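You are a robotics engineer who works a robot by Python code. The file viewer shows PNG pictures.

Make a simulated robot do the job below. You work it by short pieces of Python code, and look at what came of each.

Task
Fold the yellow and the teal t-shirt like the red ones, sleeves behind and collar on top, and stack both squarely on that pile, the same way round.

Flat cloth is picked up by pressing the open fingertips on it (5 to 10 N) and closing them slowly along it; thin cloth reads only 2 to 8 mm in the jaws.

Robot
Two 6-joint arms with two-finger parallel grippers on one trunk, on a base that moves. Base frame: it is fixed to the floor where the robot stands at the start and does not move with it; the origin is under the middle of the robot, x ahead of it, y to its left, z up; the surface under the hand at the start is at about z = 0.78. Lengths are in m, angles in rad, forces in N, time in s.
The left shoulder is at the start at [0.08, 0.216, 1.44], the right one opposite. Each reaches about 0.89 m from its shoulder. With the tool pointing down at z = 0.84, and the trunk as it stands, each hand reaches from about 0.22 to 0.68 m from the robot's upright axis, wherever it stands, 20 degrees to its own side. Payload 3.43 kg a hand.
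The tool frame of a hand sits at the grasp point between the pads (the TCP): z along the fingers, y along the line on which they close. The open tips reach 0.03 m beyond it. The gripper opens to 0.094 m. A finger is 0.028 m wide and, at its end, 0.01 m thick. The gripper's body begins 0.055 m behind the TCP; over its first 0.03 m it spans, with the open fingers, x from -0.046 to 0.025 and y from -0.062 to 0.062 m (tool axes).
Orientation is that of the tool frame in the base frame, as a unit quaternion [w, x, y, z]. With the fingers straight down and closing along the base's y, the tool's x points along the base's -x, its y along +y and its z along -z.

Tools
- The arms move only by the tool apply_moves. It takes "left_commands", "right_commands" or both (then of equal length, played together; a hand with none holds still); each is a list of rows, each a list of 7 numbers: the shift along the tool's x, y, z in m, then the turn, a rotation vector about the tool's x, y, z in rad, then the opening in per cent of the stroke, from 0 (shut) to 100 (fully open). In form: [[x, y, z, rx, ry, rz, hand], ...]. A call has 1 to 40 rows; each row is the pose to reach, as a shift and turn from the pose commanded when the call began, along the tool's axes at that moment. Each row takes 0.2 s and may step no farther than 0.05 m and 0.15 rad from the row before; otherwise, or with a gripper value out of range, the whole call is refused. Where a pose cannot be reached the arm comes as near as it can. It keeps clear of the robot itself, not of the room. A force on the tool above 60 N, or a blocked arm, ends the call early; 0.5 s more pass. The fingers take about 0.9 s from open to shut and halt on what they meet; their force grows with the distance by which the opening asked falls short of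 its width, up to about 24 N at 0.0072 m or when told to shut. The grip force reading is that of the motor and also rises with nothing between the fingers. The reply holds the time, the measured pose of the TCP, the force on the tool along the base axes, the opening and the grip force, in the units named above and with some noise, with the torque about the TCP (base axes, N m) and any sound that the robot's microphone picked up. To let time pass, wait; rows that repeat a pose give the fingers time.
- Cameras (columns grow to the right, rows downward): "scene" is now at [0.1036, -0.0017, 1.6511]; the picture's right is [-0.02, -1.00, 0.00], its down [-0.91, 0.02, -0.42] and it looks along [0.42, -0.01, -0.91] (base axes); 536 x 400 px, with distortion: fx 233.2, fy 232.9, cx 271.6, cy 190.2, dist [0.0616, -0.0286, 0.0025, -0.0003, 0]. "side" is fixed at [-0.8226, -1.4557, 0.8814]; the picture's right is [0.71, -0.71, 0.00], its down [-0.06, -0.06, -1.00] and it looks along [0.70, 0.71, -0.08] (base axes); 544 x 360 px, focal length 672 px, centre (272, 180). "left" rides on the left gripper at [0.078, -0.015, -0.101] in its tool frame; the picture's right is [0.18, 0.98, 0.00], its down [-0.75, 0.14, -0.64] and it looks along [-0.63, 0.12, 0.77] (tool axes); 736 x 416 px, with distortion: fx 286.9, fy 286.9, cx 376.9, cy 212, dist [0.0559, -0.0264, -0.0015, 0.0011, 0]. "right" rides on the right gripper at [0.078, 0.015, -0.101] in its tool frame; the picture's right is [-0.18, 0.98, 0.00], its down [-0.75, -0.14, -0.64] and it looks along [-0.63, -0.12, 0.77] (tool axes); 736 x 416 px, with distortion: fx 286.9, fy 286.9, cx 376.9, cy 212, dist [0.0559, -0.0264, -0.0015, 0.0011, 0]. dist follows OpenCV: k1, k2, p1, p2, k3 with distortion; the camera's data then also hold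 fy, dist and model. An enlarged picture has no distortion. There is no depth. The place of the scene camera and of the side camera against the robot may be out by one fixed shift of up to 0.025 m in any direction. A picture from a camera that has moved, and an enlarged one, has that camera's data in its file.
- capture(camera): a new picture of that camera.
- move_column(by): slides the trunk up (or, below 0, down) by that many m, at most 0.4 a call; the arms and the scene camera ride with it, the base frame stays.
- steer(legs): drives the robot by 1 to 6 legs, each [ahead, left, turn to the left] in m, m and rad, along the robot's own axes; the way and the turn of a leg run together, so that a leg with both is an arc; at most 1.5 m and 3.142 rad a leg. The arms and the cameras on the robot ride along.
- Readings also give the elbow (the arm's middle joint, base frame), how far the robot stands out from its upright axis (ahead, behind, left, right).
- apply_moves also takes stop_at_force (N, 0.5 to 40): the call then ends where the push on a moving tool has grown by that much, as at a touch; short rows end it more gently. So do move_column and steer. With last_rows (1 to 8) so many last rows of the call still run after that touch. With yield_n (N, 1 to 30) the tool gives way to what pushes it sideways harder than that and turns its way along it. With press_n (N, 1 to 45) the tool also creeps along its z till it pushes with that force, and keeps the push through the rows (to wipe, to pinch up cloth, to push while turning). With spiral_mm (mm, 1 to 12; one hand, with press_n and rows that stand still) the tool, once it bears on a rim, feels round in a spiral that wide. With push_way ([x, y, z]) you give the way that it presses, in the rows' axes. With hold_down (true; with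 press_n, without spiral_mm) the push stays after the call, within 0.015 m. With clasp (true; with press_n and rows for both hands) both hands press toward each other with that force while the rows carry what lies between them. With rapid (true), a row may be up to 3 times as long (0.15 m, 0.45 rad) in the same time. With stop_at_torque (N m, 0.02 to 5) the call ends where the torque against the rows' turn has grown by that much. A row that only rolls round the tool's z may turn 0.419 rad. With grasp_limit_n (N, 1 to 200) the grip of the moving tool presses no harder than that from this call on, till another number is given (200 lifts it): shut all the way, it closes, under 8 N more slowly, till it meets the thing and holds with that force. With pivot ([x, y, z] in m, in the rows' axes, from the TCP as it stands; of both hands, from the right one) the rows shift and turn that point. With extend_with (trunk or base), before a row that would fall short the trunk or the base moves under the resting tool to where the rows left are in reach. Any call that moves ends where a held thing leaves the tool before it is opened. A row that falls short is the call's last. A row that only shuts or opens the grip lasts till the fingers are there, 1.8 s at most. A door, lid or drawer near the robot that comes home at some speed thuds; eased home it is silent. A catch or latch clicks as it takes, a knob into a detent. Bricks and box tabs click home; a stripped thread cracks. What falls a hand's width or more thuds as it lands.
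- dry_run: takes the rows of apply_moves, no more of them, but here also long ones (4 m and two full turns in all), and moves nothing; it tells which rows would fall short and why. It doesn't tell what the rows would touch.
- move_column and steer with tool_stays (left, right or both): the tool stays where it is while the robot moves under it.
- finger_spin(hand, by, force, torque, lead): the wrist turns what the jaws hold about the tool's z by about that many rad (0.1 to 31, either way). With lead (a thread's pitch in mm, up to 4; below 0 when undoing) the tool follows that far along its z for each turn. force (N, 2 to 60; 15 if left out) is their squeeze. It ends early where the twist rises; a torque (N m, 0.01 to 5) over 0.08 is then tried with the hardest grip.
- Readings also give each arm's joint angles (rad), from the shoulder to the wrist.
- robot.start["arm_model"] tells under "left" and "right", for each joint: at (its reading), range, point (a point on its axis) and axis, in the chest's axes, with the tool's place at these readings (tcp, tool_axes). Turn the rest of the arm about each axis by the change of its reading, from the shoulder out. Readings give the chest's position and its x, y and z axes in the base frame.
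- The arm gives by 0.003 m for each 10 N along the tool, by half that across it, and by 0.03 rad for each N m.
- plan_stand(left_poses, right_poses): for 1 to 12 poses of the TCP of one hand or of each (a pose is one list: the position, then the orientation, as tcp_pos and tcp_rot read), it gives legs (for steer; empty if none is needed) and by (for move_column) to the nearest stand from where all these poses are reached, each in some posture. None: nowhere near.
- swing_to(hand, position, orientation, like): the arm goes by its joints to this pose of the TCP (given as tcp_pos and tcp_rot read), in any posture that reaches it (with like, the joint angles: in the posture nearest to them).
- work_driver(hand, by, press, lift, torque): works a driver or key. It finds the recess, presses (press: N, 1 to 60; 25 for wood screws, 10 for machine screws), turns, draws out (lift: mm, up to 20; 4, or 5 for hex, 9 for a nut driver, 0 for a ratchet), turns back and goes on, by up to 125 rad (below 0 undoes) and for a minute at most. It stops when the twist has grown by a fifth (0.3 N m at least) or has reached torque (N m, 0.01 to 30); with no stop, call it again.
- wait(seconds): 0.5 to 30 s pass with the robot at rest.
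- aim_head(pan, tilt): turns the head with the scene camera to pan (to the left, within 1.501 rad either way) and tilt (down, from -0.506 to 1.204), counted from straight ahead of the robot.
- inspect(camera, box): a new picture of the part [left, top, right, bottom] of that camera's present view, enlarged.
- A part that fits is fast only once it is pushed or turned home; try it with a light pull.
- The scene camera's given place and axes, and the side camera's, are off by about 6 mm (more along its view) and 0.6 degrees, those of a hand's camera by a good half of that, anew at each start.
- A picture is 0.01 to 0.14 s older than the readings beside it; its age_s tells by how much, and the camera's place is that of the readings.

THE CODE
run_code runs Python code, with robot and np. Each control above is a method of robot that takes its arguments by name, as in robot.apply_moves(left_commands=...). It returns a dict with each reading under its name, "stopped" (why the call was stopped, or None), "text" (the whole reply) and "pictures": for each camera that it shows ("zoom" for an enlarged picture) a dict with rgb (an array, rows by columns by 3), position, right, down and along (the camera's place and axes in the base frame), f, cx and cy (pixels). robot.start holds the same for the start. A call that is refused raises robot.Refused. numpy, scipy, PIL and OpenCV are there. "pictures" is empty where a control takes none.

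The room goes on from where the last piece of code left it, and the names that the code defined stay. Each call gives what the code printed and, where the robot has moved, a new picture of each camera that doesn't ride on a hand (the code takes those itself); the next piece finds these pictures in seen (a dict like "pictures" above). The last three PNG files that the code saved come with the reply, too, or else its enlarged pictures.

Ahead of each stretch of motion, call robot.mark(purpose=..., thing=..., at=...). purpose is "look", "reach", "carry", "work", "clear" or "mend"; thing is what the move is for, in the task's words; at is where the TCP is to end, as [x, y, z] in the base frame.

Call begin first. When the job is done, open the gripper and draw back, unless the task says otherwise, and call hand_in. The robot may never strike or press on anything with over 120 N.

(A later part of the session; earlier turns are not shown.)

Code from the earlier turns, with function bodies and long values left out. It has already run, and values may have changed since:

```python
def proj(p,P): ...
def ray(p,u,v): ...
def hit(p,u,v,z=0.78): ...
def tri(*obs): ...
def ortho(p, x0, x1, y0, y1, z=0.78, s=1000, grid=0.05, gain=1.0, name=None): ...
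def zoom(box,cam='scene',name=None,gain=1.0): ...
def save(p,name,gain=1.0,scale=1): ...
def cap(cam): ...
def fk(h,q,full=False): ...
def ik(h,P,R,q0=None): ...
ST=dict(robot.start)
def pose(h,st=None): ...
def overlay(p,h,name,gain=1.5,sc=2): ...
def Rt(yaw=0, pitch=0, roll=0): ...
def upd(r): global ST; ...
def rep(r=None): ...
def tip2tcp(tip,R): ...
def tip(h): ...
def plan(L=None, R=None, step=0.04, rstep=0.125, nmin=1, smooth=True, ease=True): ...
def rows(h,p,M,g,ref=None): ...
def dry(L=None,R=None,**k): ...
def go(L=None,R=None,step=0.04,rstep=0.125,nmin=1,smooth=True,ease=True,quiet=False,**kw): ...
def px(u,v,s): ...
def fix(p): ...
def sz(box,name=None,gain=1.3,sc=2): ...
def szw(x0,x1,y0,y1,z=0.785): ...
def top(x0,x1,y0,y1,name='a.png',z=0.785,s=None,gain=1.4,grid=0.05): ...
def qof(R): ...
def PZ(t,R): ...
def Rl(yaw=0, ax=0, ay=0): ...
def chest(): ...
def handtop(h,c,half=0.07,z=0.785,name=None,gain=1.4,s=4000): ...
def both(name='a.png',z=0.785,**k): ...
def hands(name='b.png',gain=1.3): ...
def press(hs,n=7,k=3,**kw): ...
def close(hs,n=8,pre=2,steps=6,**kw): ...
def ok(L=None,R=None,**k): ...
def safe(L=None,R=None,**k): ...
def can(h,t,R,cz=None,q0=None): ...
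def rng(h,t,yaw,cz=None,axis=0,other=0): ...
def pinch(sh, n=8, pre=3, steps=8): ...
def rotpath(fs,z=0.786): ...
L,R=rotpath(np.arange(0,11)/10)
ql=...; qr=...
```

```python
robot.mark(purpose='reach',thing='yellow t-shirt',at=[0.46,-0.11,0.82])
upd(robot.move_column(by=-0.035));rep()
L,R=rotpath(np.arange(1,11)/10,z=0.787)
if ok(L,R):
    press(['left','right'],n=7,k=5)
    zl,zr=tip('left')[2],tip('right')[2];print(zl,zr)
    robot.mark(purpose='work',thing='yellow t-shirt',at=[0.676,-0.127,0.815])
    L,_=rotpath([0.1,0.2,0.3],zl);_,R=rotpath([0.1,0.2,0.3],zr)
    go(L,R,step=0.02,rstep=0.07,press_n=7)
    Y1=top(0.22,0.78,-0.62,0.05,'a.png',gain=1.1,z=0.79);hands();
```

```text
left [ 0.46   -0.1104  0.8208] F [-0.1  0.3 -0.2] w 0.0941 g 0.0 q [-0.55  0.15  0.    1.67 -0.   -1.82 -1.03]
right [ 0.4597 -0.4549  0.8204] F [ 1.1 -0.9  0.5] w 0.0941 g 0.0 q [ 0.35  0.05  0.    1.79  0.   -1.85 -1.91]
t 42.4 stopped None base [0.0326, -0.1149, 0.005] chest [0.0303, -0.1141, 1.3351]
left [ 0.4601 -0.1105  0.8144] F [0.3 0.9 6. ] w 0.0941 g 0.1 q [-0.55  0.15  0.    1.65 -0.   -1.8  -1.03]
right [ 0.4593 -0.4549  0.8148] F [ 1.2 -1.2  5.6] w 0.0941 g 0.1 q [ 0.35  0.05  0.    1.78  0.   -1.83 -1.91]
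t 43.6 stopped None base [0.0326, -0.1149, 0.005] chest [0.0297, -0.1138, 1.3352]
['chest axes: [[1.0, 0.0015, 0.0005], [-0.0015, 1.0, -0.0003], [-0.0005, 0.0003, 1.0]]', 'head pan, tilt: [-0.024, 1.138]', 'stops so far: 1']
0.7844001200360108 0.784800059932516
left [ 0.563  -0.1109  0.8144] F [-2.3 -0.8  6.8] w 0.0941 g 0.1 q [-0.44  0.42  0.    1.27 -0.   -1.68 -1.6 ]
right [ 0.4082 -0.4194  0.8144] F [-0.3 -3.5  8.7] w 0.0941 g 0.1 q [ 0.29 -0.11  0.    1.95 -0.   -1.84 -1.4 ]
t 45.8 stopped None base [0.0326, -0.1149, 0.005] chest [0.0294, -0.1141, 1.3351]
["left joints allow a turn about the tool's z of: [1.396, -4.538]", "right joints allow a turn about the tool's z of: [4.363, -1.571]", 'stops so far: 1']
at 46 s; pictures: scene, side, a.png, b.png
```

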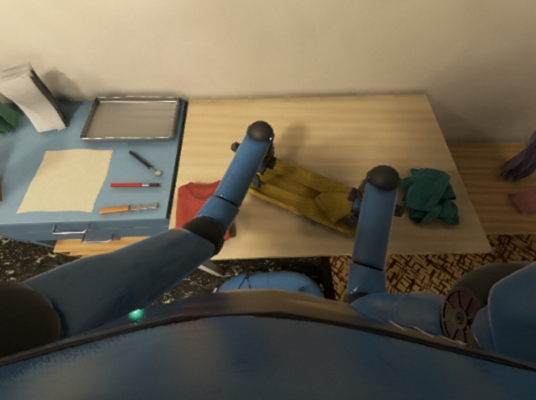

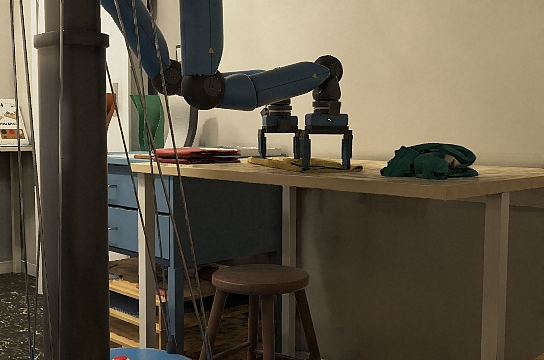

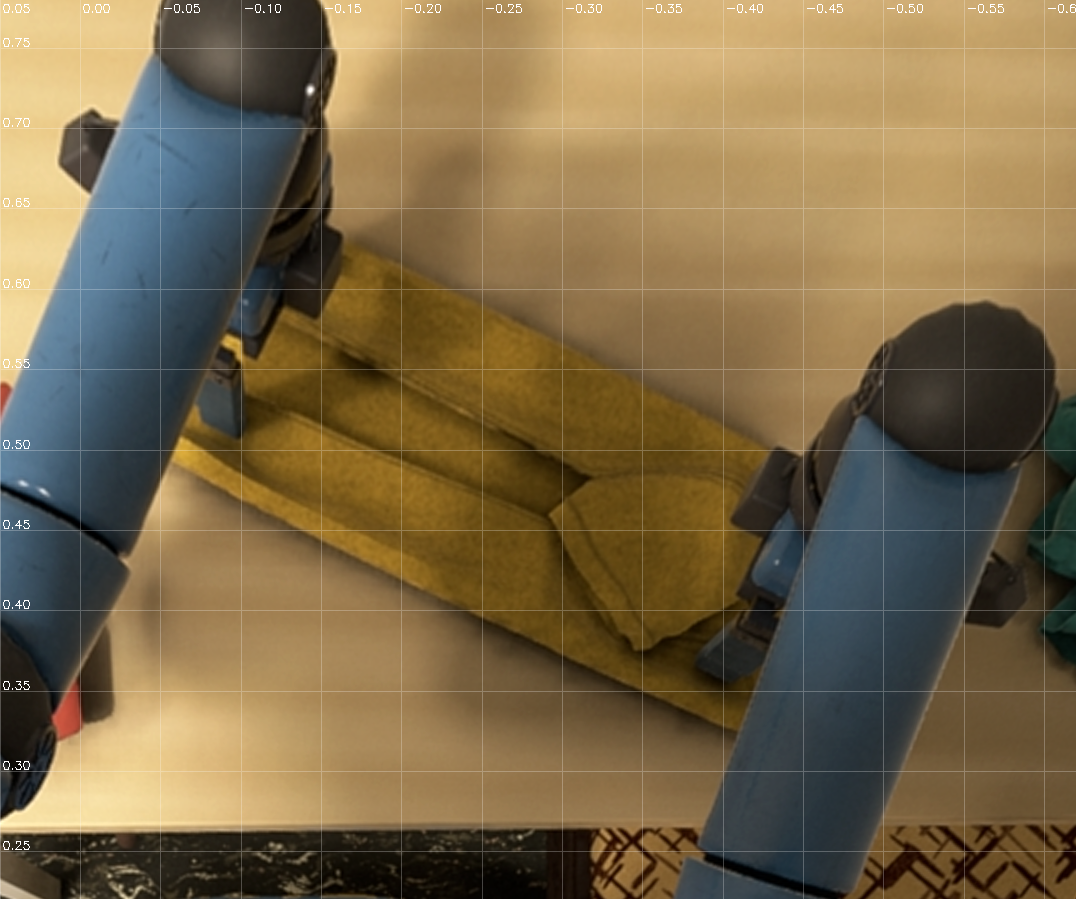

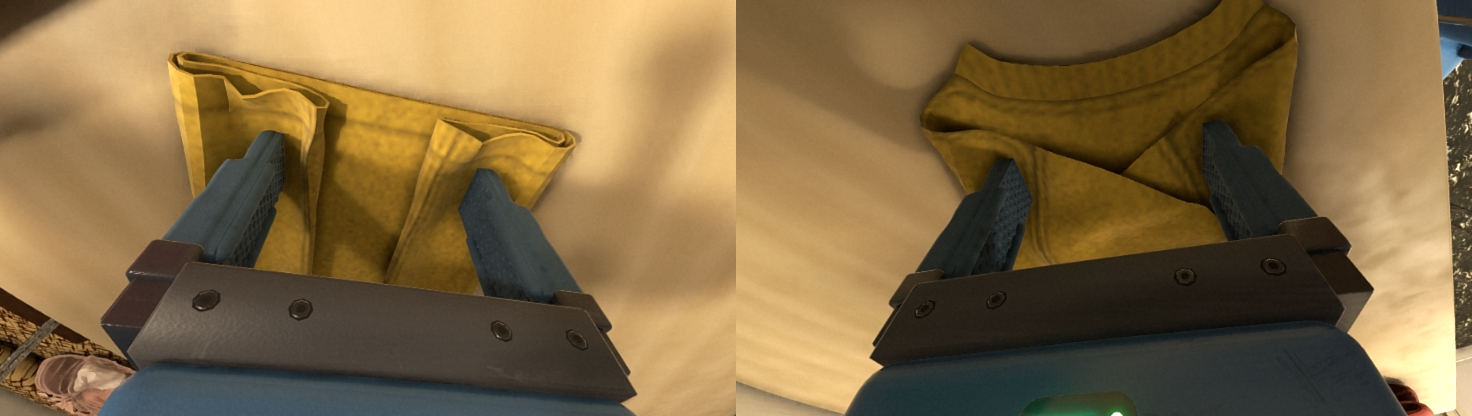

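```python
zl,zr=tip('left')[2],tip('right')[2]
fs=np.arange(4,11)/10
L,_=rotpath(fs,zl);_,R=rotpath(fs,zr)
for l,f in zip(L,fs): l[0][2]+=0.002*f**2
safe(L,R,step=0.025,rstep=0.08,press_n=7)
Y1=top(0.22,0.78,-0.4,0.22,'a.png',gain=1.1,z=0.79);hands();both('c.png',z=0.79,half=0.11,s=2500);
```

```text
left [ 0.6719 -0.1282  0.8155] F [0.  1.  5.7] w 0.0941 g 0.0 q [-0.41  0.73  0.    0.73 -0.06 -1.33 -2.72]
right [ 0.3297 -0.1271  0.8146] F [ 0.  -1.4  6.6] w 0.0941 g 0.0 q [-0.74 -0.15  0.    1.99 -0.   -1.83  0.74]
t 49.4 stopped None base [0.0326, -0.1149, 0.005] chest [0.0294, -0.1143, 1.3351]
["left joints allow a turn about the tool's z of: [0.175, -5.585]", "right joints allow a turn about the tool's z of: [2.269, -3.665]", 'stops so far: 1']
at 50 s; pictures: scene, side, a.png, b.png, c.png
```

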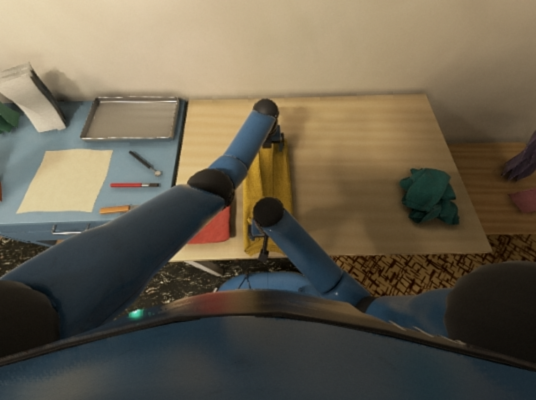

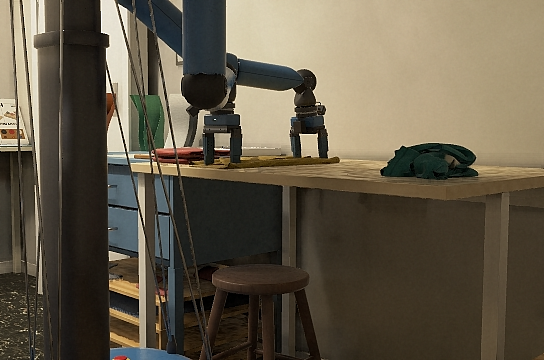

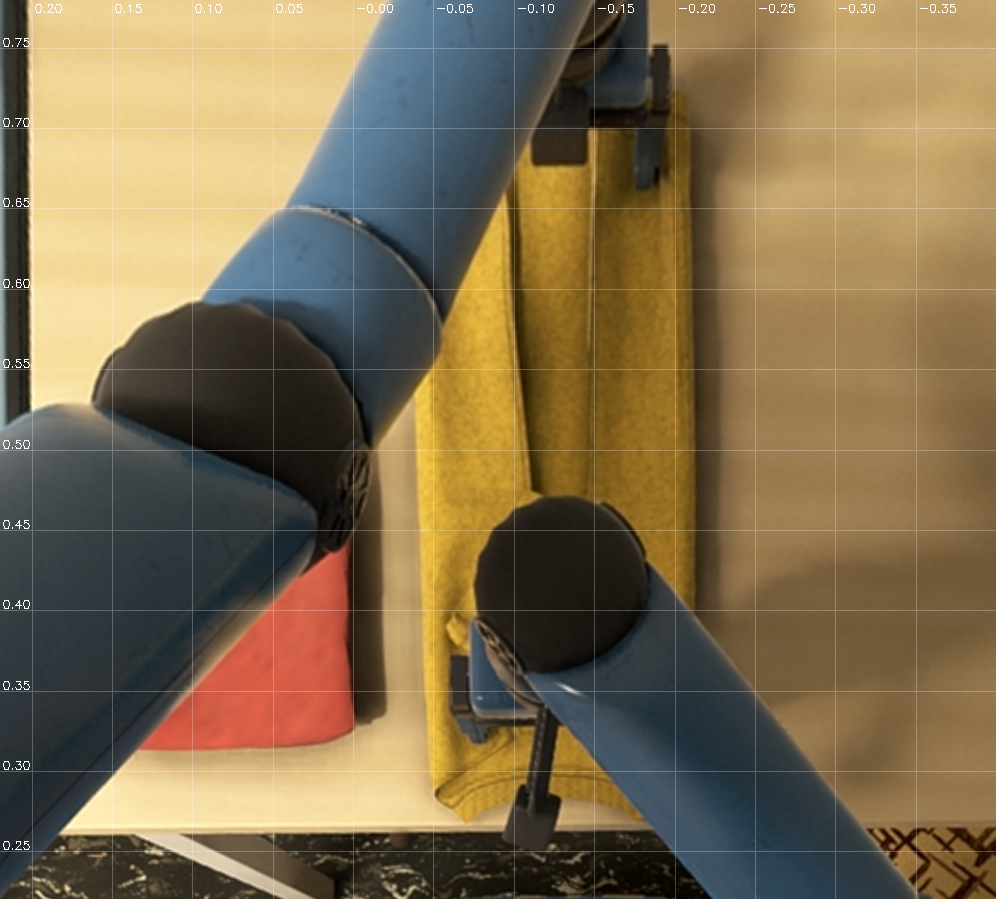

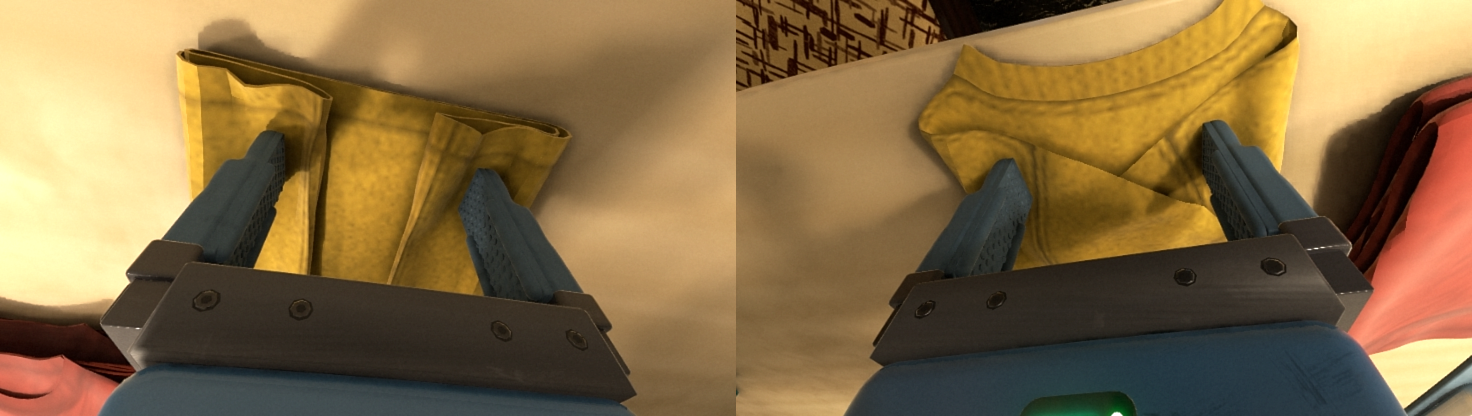

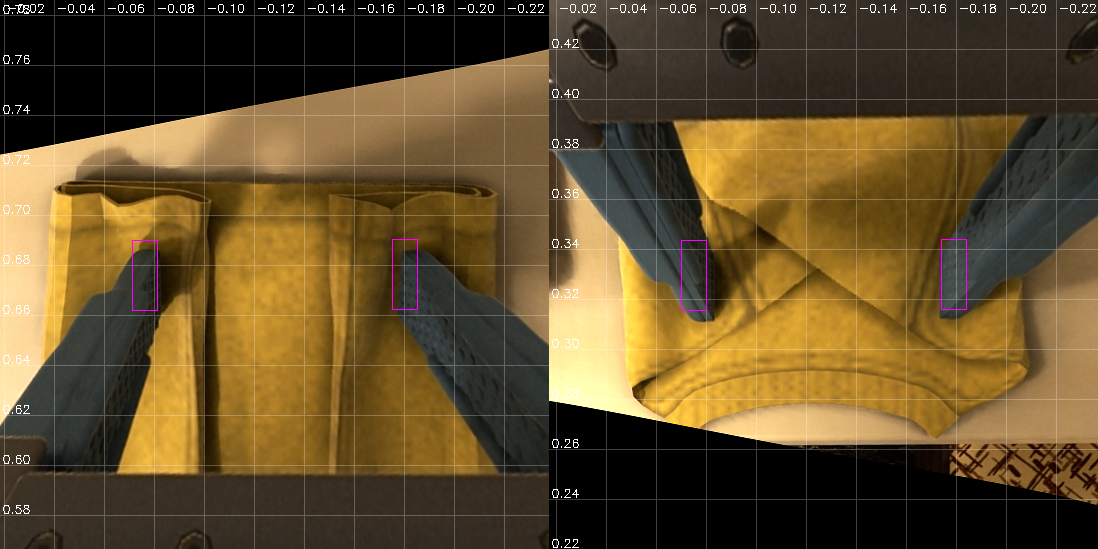

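```python
robot.mark(purpose='reach',thing='yellow t-shirt',at=[0.69,-0.062,0.842])
L=[([0.675,-0.127,0.815],Rl(-180,8),100),([0.675,-0.075,0.83],Rl(-125,4),70),([0.68,-0.06,0.825],Rl(-95,1),50),([0.689,-0.062,0.808],Rl(-90),42)]
R=[([0.332,-0.13,0.82],Rl(0),100),([0.46,-0.19,0.845],Rl(55),70),([0.61,-0.205,0.835],Rl(85),50),([0.689,-0.194,0.808],Rl(90),42)]
if safe(L,R):
    Y1=top(0.22,0.78,-0.4,0.22,'a.png',gain=1.1,z=0.79);both('b.png',z=0.787);hands('c.png')
```

```text
left [ 0.6897 -0.0606  0.834 ] F [ 0.3 -0.1  0.8] w 0.0389 g 0.1 q [-0.27  0.82  0.    0.62  0.   -1.44 -1.3 ]
right [ 0.6895 -0.1949  0.8338] F [-0.8 -2.4  1.5] w 0.0394 g 0.0 q [-0.23  0.78  0.    0.7  -0.   -1.49 -1.34]
t 53.9 stopped None base [0.0326, -0.1149, 0.005] chest [0.0309, -0.1141, 1.3351]
["left joints allow a turn about the tool's z of: [1.571, -4.189]", "right joints allow a turn about the tool's z of: [4.189, -1.571]", 'stops so far: 1']
at 54 s; pictures: scene, side, a.png, b.png, c.png
```

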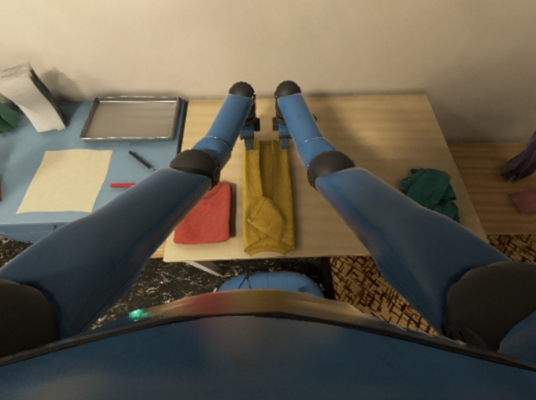

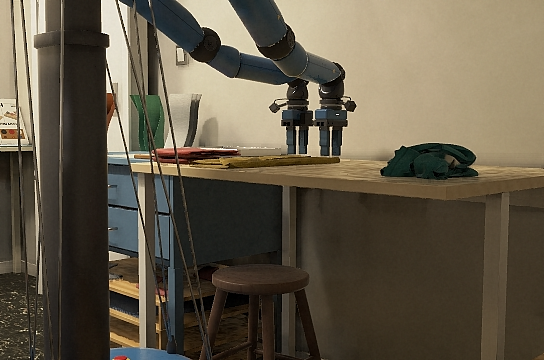

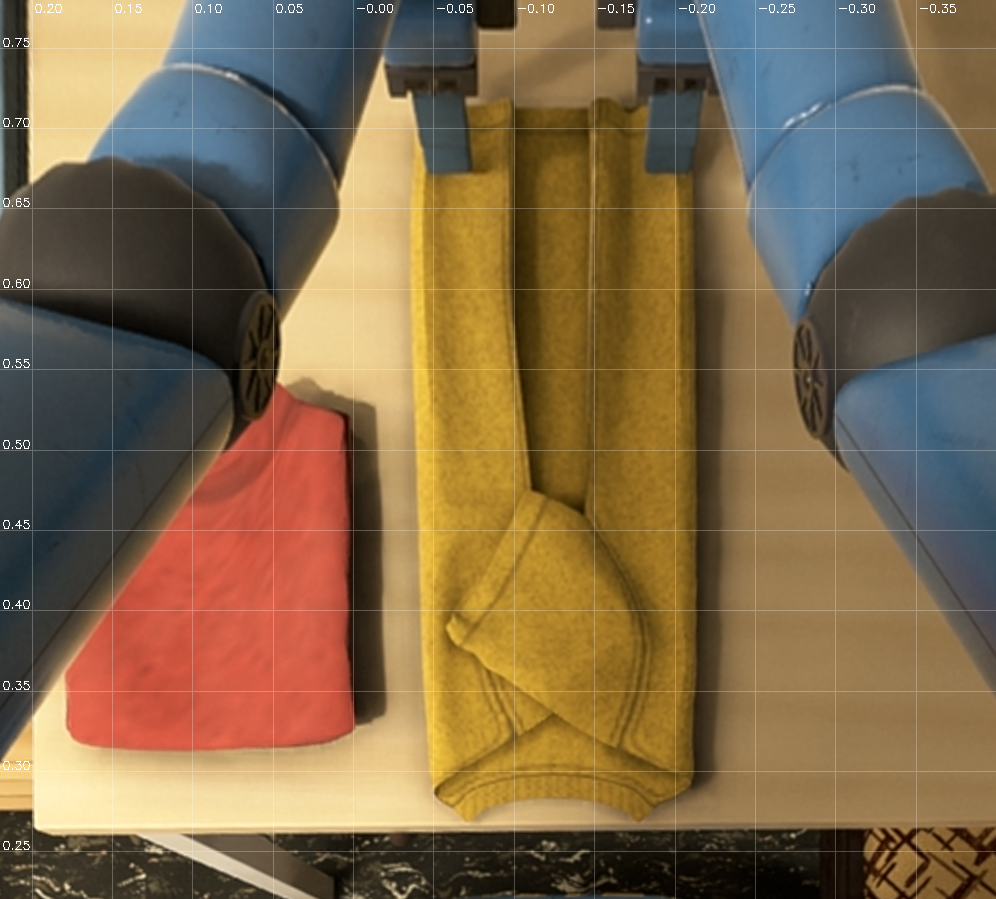

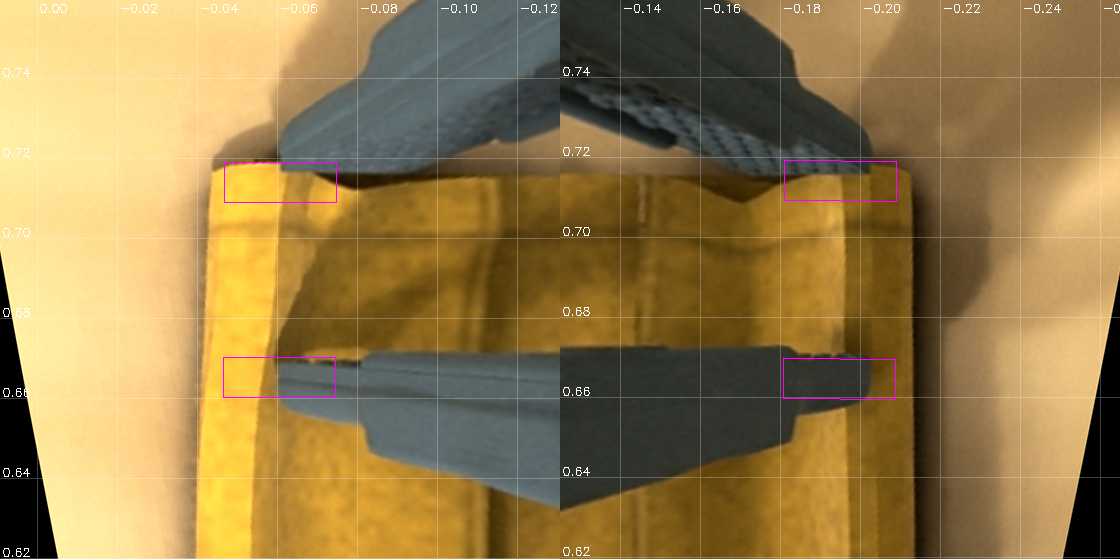

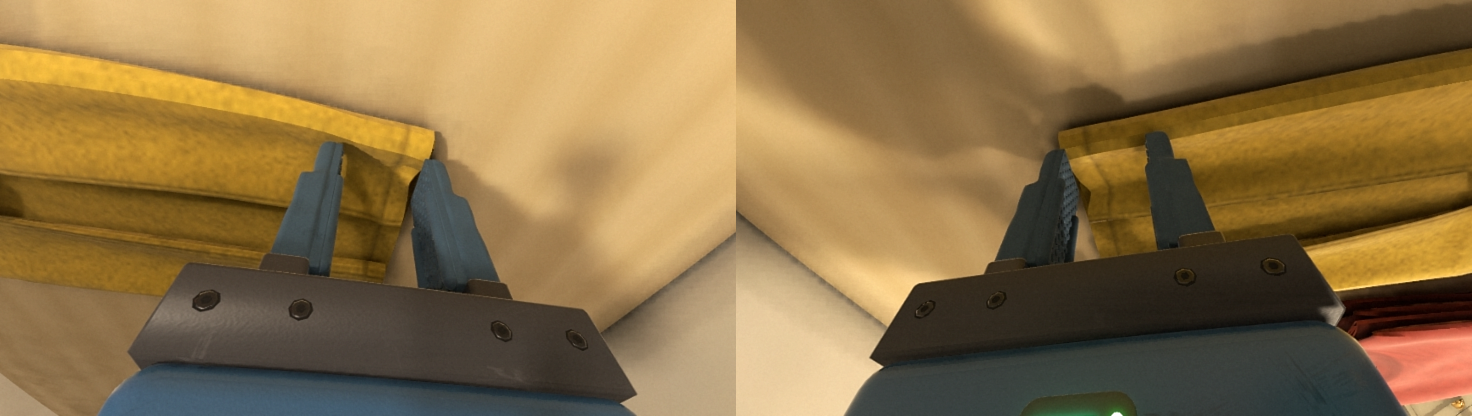

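```python
go([([0.689,-0.063,0.786],Rl(-90),42)],[([0.689,-0.192,0.786],Rl(90),42)],nmin=3,quiet=True)
pinch({'left':[-0.014,0],'right':[-0.014,0]},pre=4)
hands()
def halfpath(lean):
    L=[];R=[]
    for f in [0.15,0.3,0.5,0.7,0.85,1.0]:
        th=np.pi*f;x=0.498+0.177*np.cos(th);z=0.786+0.024*f+0.105*np.sin(th);a=lean*min(1,f*2)
        L.append(([x,-0.0625,z],Rl(-90,a),0));R.append(([x,-0.1925,z],Rl(90,a),0))
    return L,R
for lean in[40,32,25,15]:
    L,R=halfpath(lean)
    if ok(L,R): break
print(lean)
```

```text
left [ 0.6765 -0.0642  0.8146] F [ 4.4 -1.6  8.2] w 0.0077 g 12.1 q [-0.29  0.78  0.    0.64 -0.   -1.41 -1.29]
right [ 0.6757 -0.1917  0.8151] F [ 1.6 -1.3  8.5] w 0.0067 g 5.9 q [-0.24  0.72  0.    0.75  0.   -1.46 -1.34]
t 58.0 stopped None base [0.0326, -0.1149, 0.005] chest [0.0293, -0.1142, 1.3351]
left hand would fall short: row 11, 12 (row 11: the arm would meet the robot's body; short by 0.027 m and 0.0 rad; no clear posture reaches the last pose from here; it does with the base -0.071 m ahead and 0.071 to the left; it does with the tool turned by [0.0, 0.262, 0.0] rad about the base axes; with extend_with the robot looks for a place from which the rows are in reach)
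right hand would fall short: row 11, 12 (row 11: the arm would meet the robot's body; short by 0.004 m and 0.0 rad; no clear posture reaches the last pose from here; it does with the base 0.0 m ahead and 0.1 to the left; it does with the tool turned by [-0.14, 0.192, -0.122] rad about the base axes; with extend_with the robot looks for a place from which the rows are in reach)
32
at 58 s; pictures: scene, side, b.png
```

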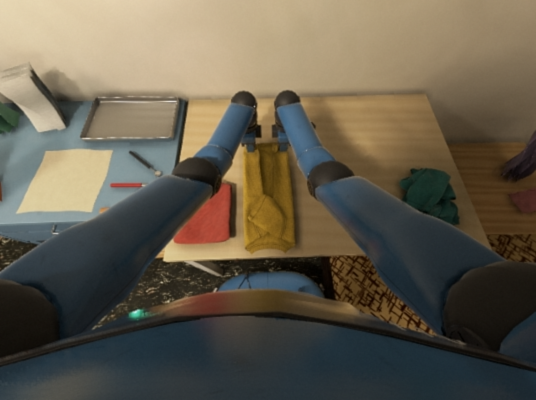

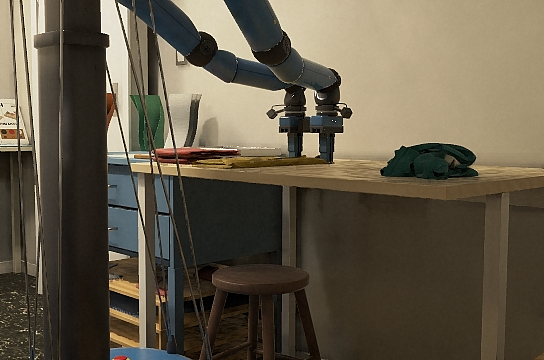

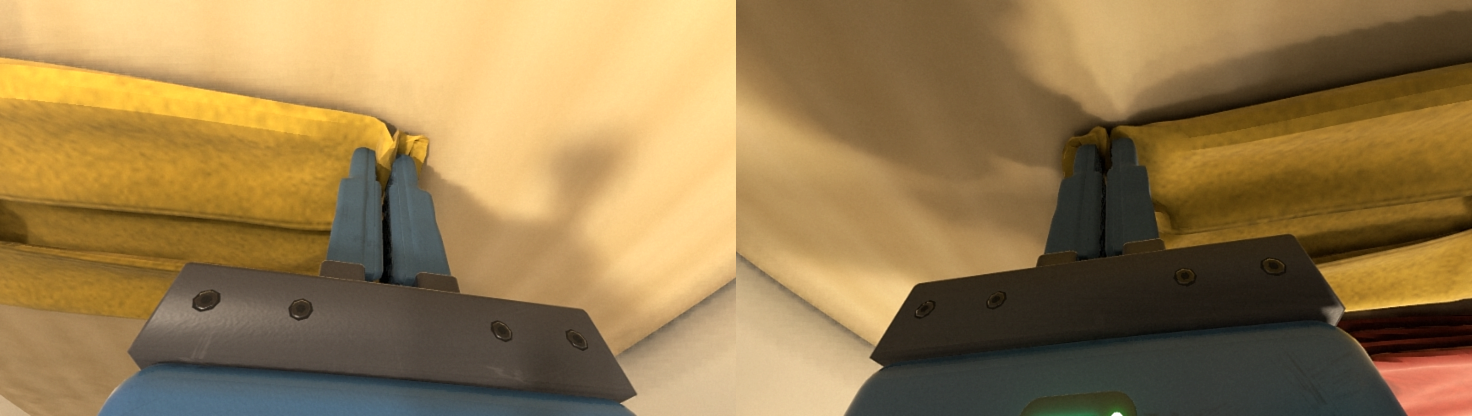

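```python
robot.mark(purpose='work',thing='yellow t-shirt',at=[0.306,-0.0625,0.836])
L,R=halfpath(30)
if safe(L,R,step=0.035):
    Y1=top(0.22,0.62,-0.35,0.15,'a.png',gain=1.1,z=0.79);hands();Z=zoom([130,110,330,200],'side');save(Z,'c.png',1.6,2)
```

```text
left [ 0.3041 -0.0613  0.8346] F [ 1.1 -0.7  0. ] w 0.0072 g 10.9 q [-1.05 -0.47  0.    2.21 -0.44 -1.48 -0.54]
right [ 0.3046 -0.1916  0.8365] F [0.1 0.6 0.6] w 0.0036 g 24.0 q [-0.98 -0.53  0.    2.25 -0.43 -1.44 -0.6 ]
t 61.1 stopped None base [0.0326, -0.1149, 0.005] chest [0.0304, -0.1142, 1.3351]
["left joints allow a turn about the tool's z of: [2.443, -3.491]", "right joints allow a turn about the tool's z of: [3.491, -2.269]", 'stops so far: 1']
at 61 s; pictures: scene, side, a.png, b.png, c.png
```

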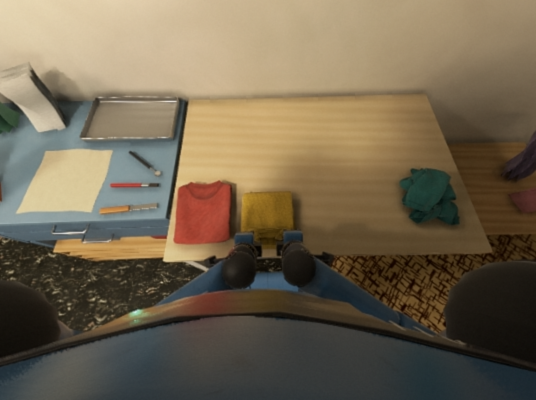

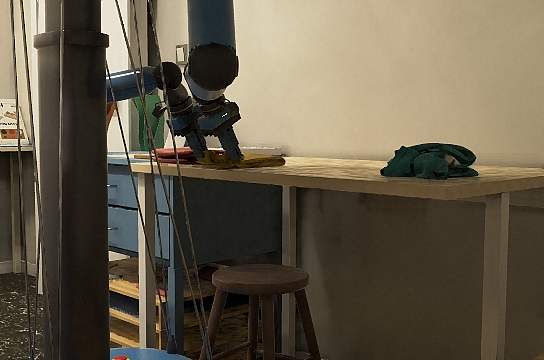

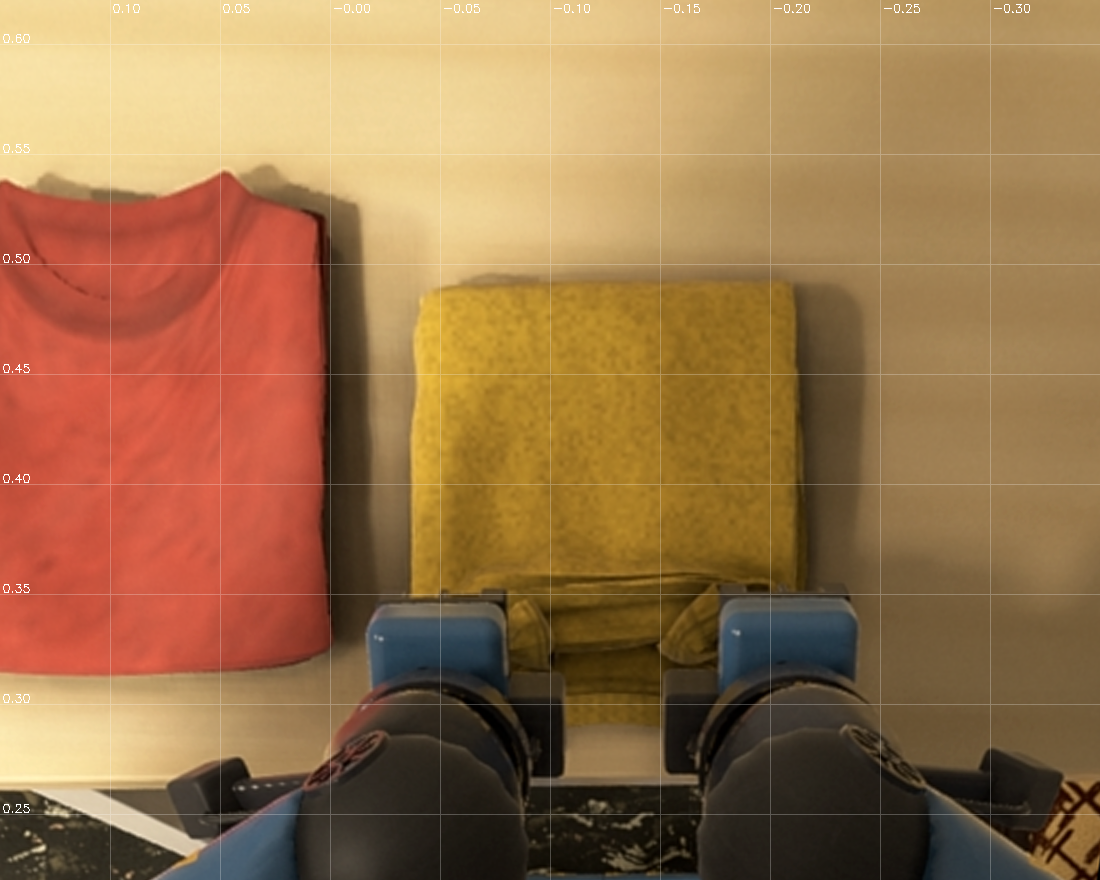

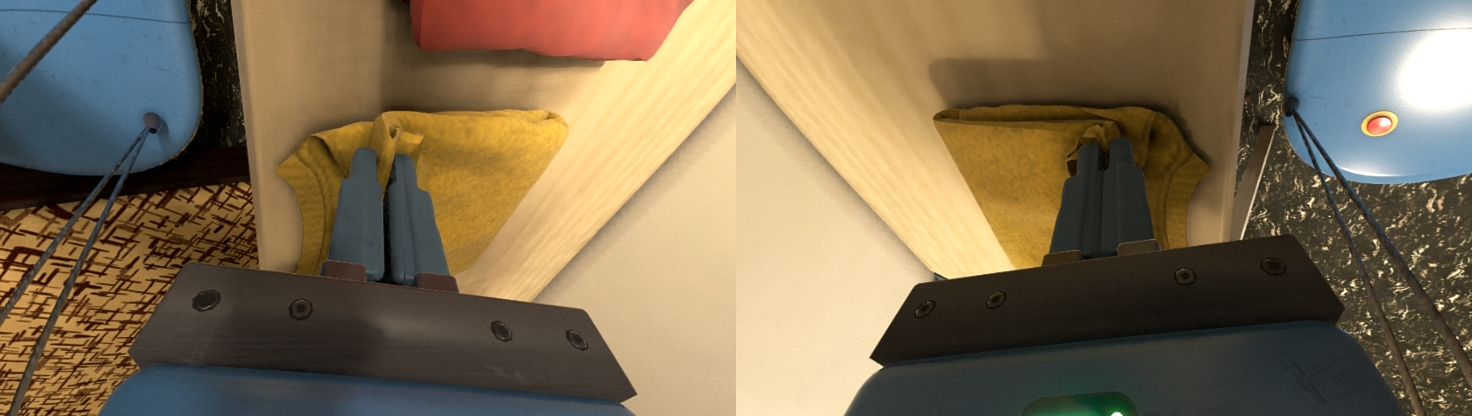

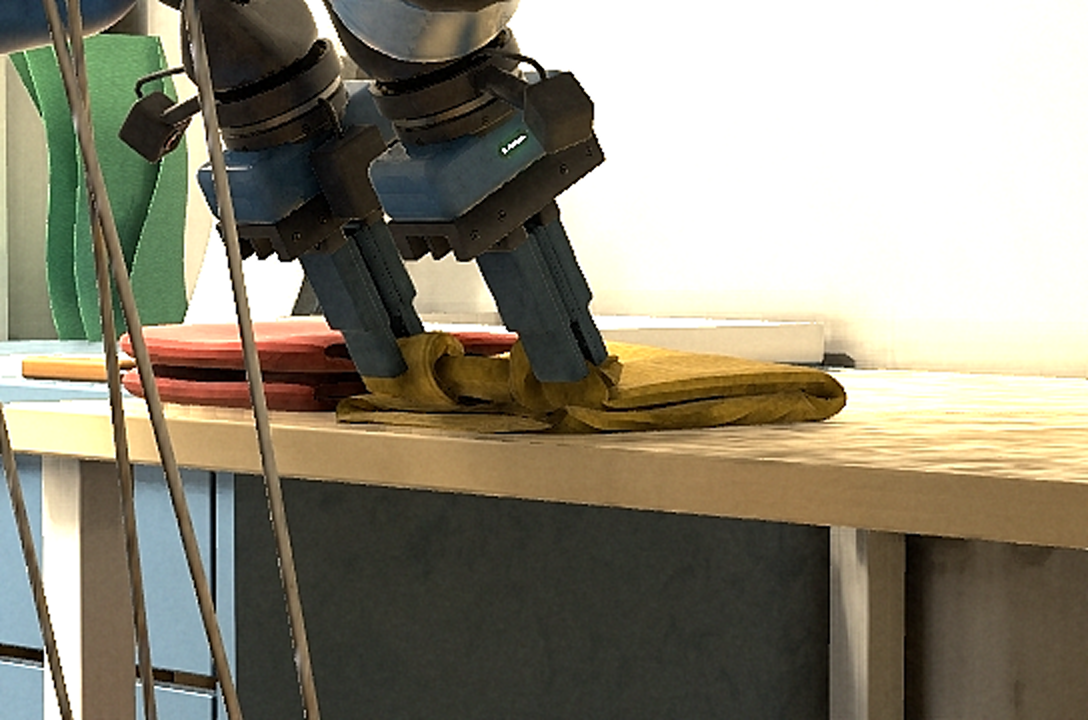

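```python
robot.mark(purpose='clear',thing='yellow t-shirt',at=[0.28,-0.0625,0.86])
def pair(wp,yl,yr):
    return [([x,yl,z],Rl(-90,a),g) for x,z,a,g in wp],[([x,yr,z],Rl(90,a),g) for x,z,a,g in wp]
L,R=pair([(0.311,0.81,28,22),(0.29,0.813,22,24),(0.272,0.822,17,24),(0.275,0.85,15,30)],-0.0625,-0.1925)
if safe(L,R,step=0.015,rstep=0.06):
    Y1=top(0.22,0.62,-0.35,0.15,'a.png',gain=1.1,z=0.79);hands();Z=zoom([130,110,330,200],'side');save(Z,'c.png',1.6,2)
```

```text
left [ 0.2669 -0.0627  0.879 ] F [-0.6 -0.1  0. ] w 0.029 g 0.0 q [-1.01 -0.42  0.    2.38 -0.23 -1.81 -0.64]
right [ 0.2671 -0.1935  0.8785] F [0.4 1.3 0.1] w 0.0286 g 0.1 q [-0.92 -0.49  0.    2.43 -0.21 -1.77 -0.71]
t 63.1 stopped None base [0.0326, -0.1149, 0.005] chest [0.0302, -0.1141, 1.335]
["left joints allow a turn about the tool's z of: [2.269, -3.491]", "right joints allow a turn about the tool's z of: [3.665, -2.269]", 'stops so far: 1']
at 63 s; pictures: scene, side, a.png, b.png, c.png
```

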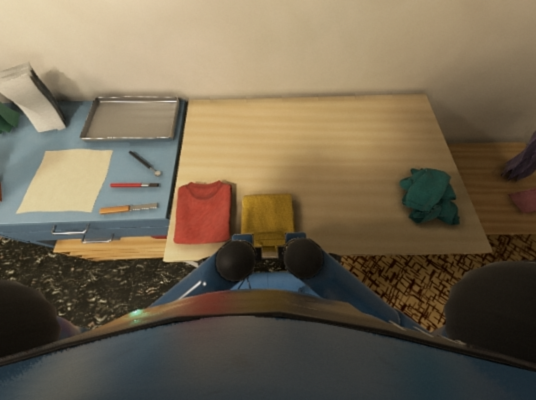

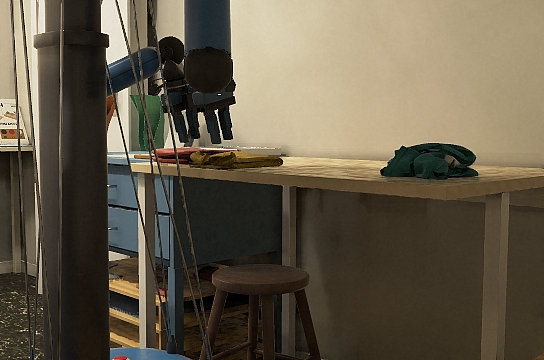

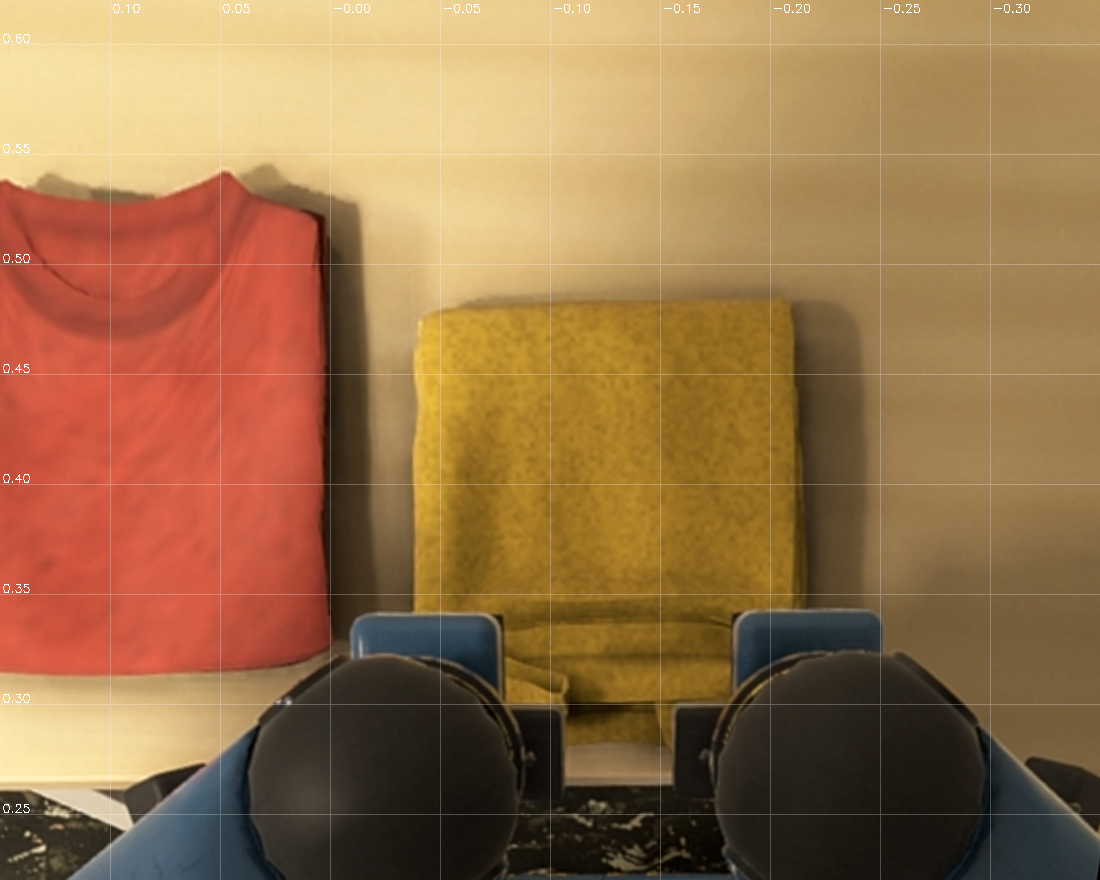

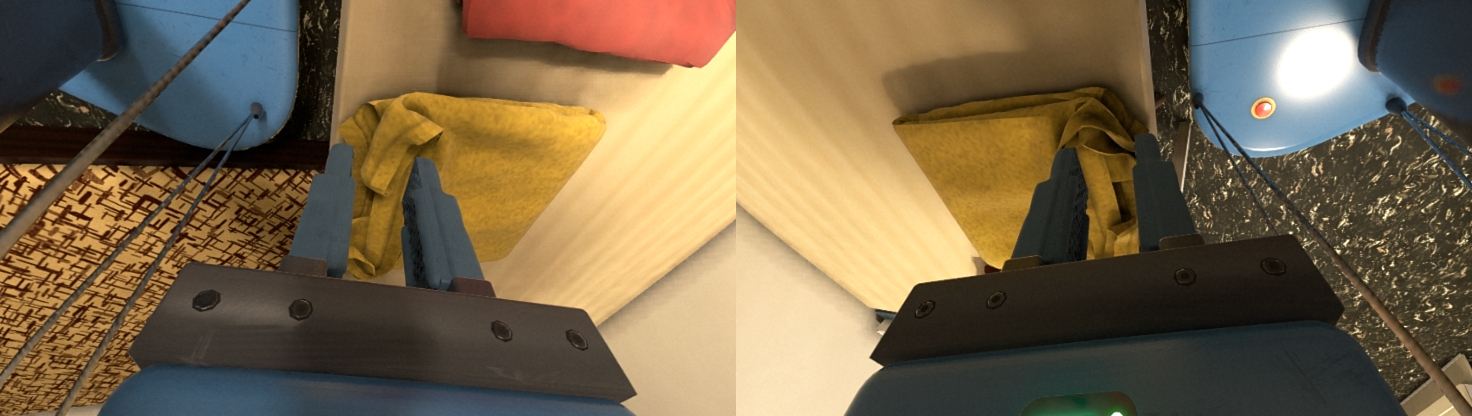

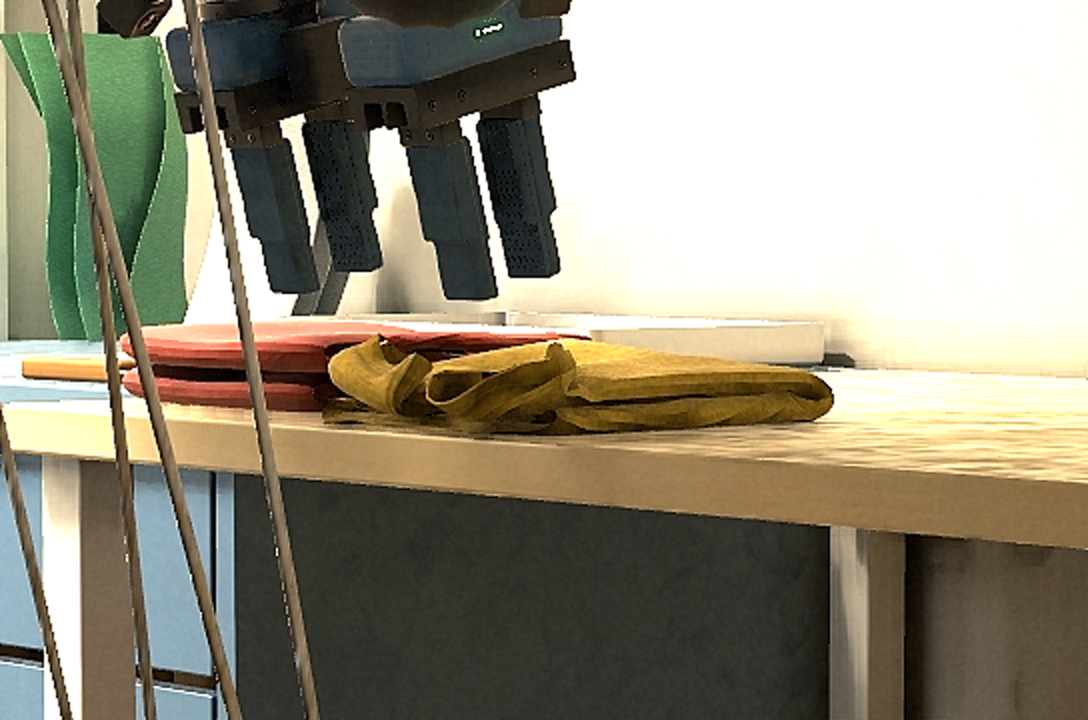

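```python
print(rng('left',[0.48,-0.0625,0.787],-90),rng('right',[0.48,-0.19,0.787],90))
robot.mark(purpose='reach',thing='yellow t-shirt',at=[0.475,-0.0625,0.85])
L,R=pair([(0.38,0.855,8,40),(0.474,0.822,-3,45)],-0.0625,-0.188)
if safe(L,R):
    Y1=top(0.22,0.62,-0.35,0.15,'a.png',gain=1.1,z=0.795);both('b.png',z=0.793,half=0.1,s=2750);Z=zoom([170,130,310,190],'side');save(Z,'c.png',1.6,2)
```

```text
(-44, 68) (-48, 68)
left [ 0.4756 -0.0614  0.8524] F [-0.1  0.3 -0.1] w 0.042 g 0.1 q [-0.41  0.18  0.    1.74  0.03 -1.97 -1.15]
right [ 0.4753 -0.1889  0.8526] F [-1.   1.2 -0.9] w 0.0406 g 0.1 q [-0.35  0.15  0.    1.78  0.02 -1.97 -1.2 ]
t 64.9 stopped None base [0.0325, -0.1149, 0.005] chest [0.0293, -0.1141, 1.3351]
["left joints allow a turn about the tool's z of: [1.745, -4.014]", "right joints allow a turn about the tool's z of: [4.189, -1.745]", 'stops so far: 1']
at 65 s; pictures: scene, side, a.png, b.png, c.png
```

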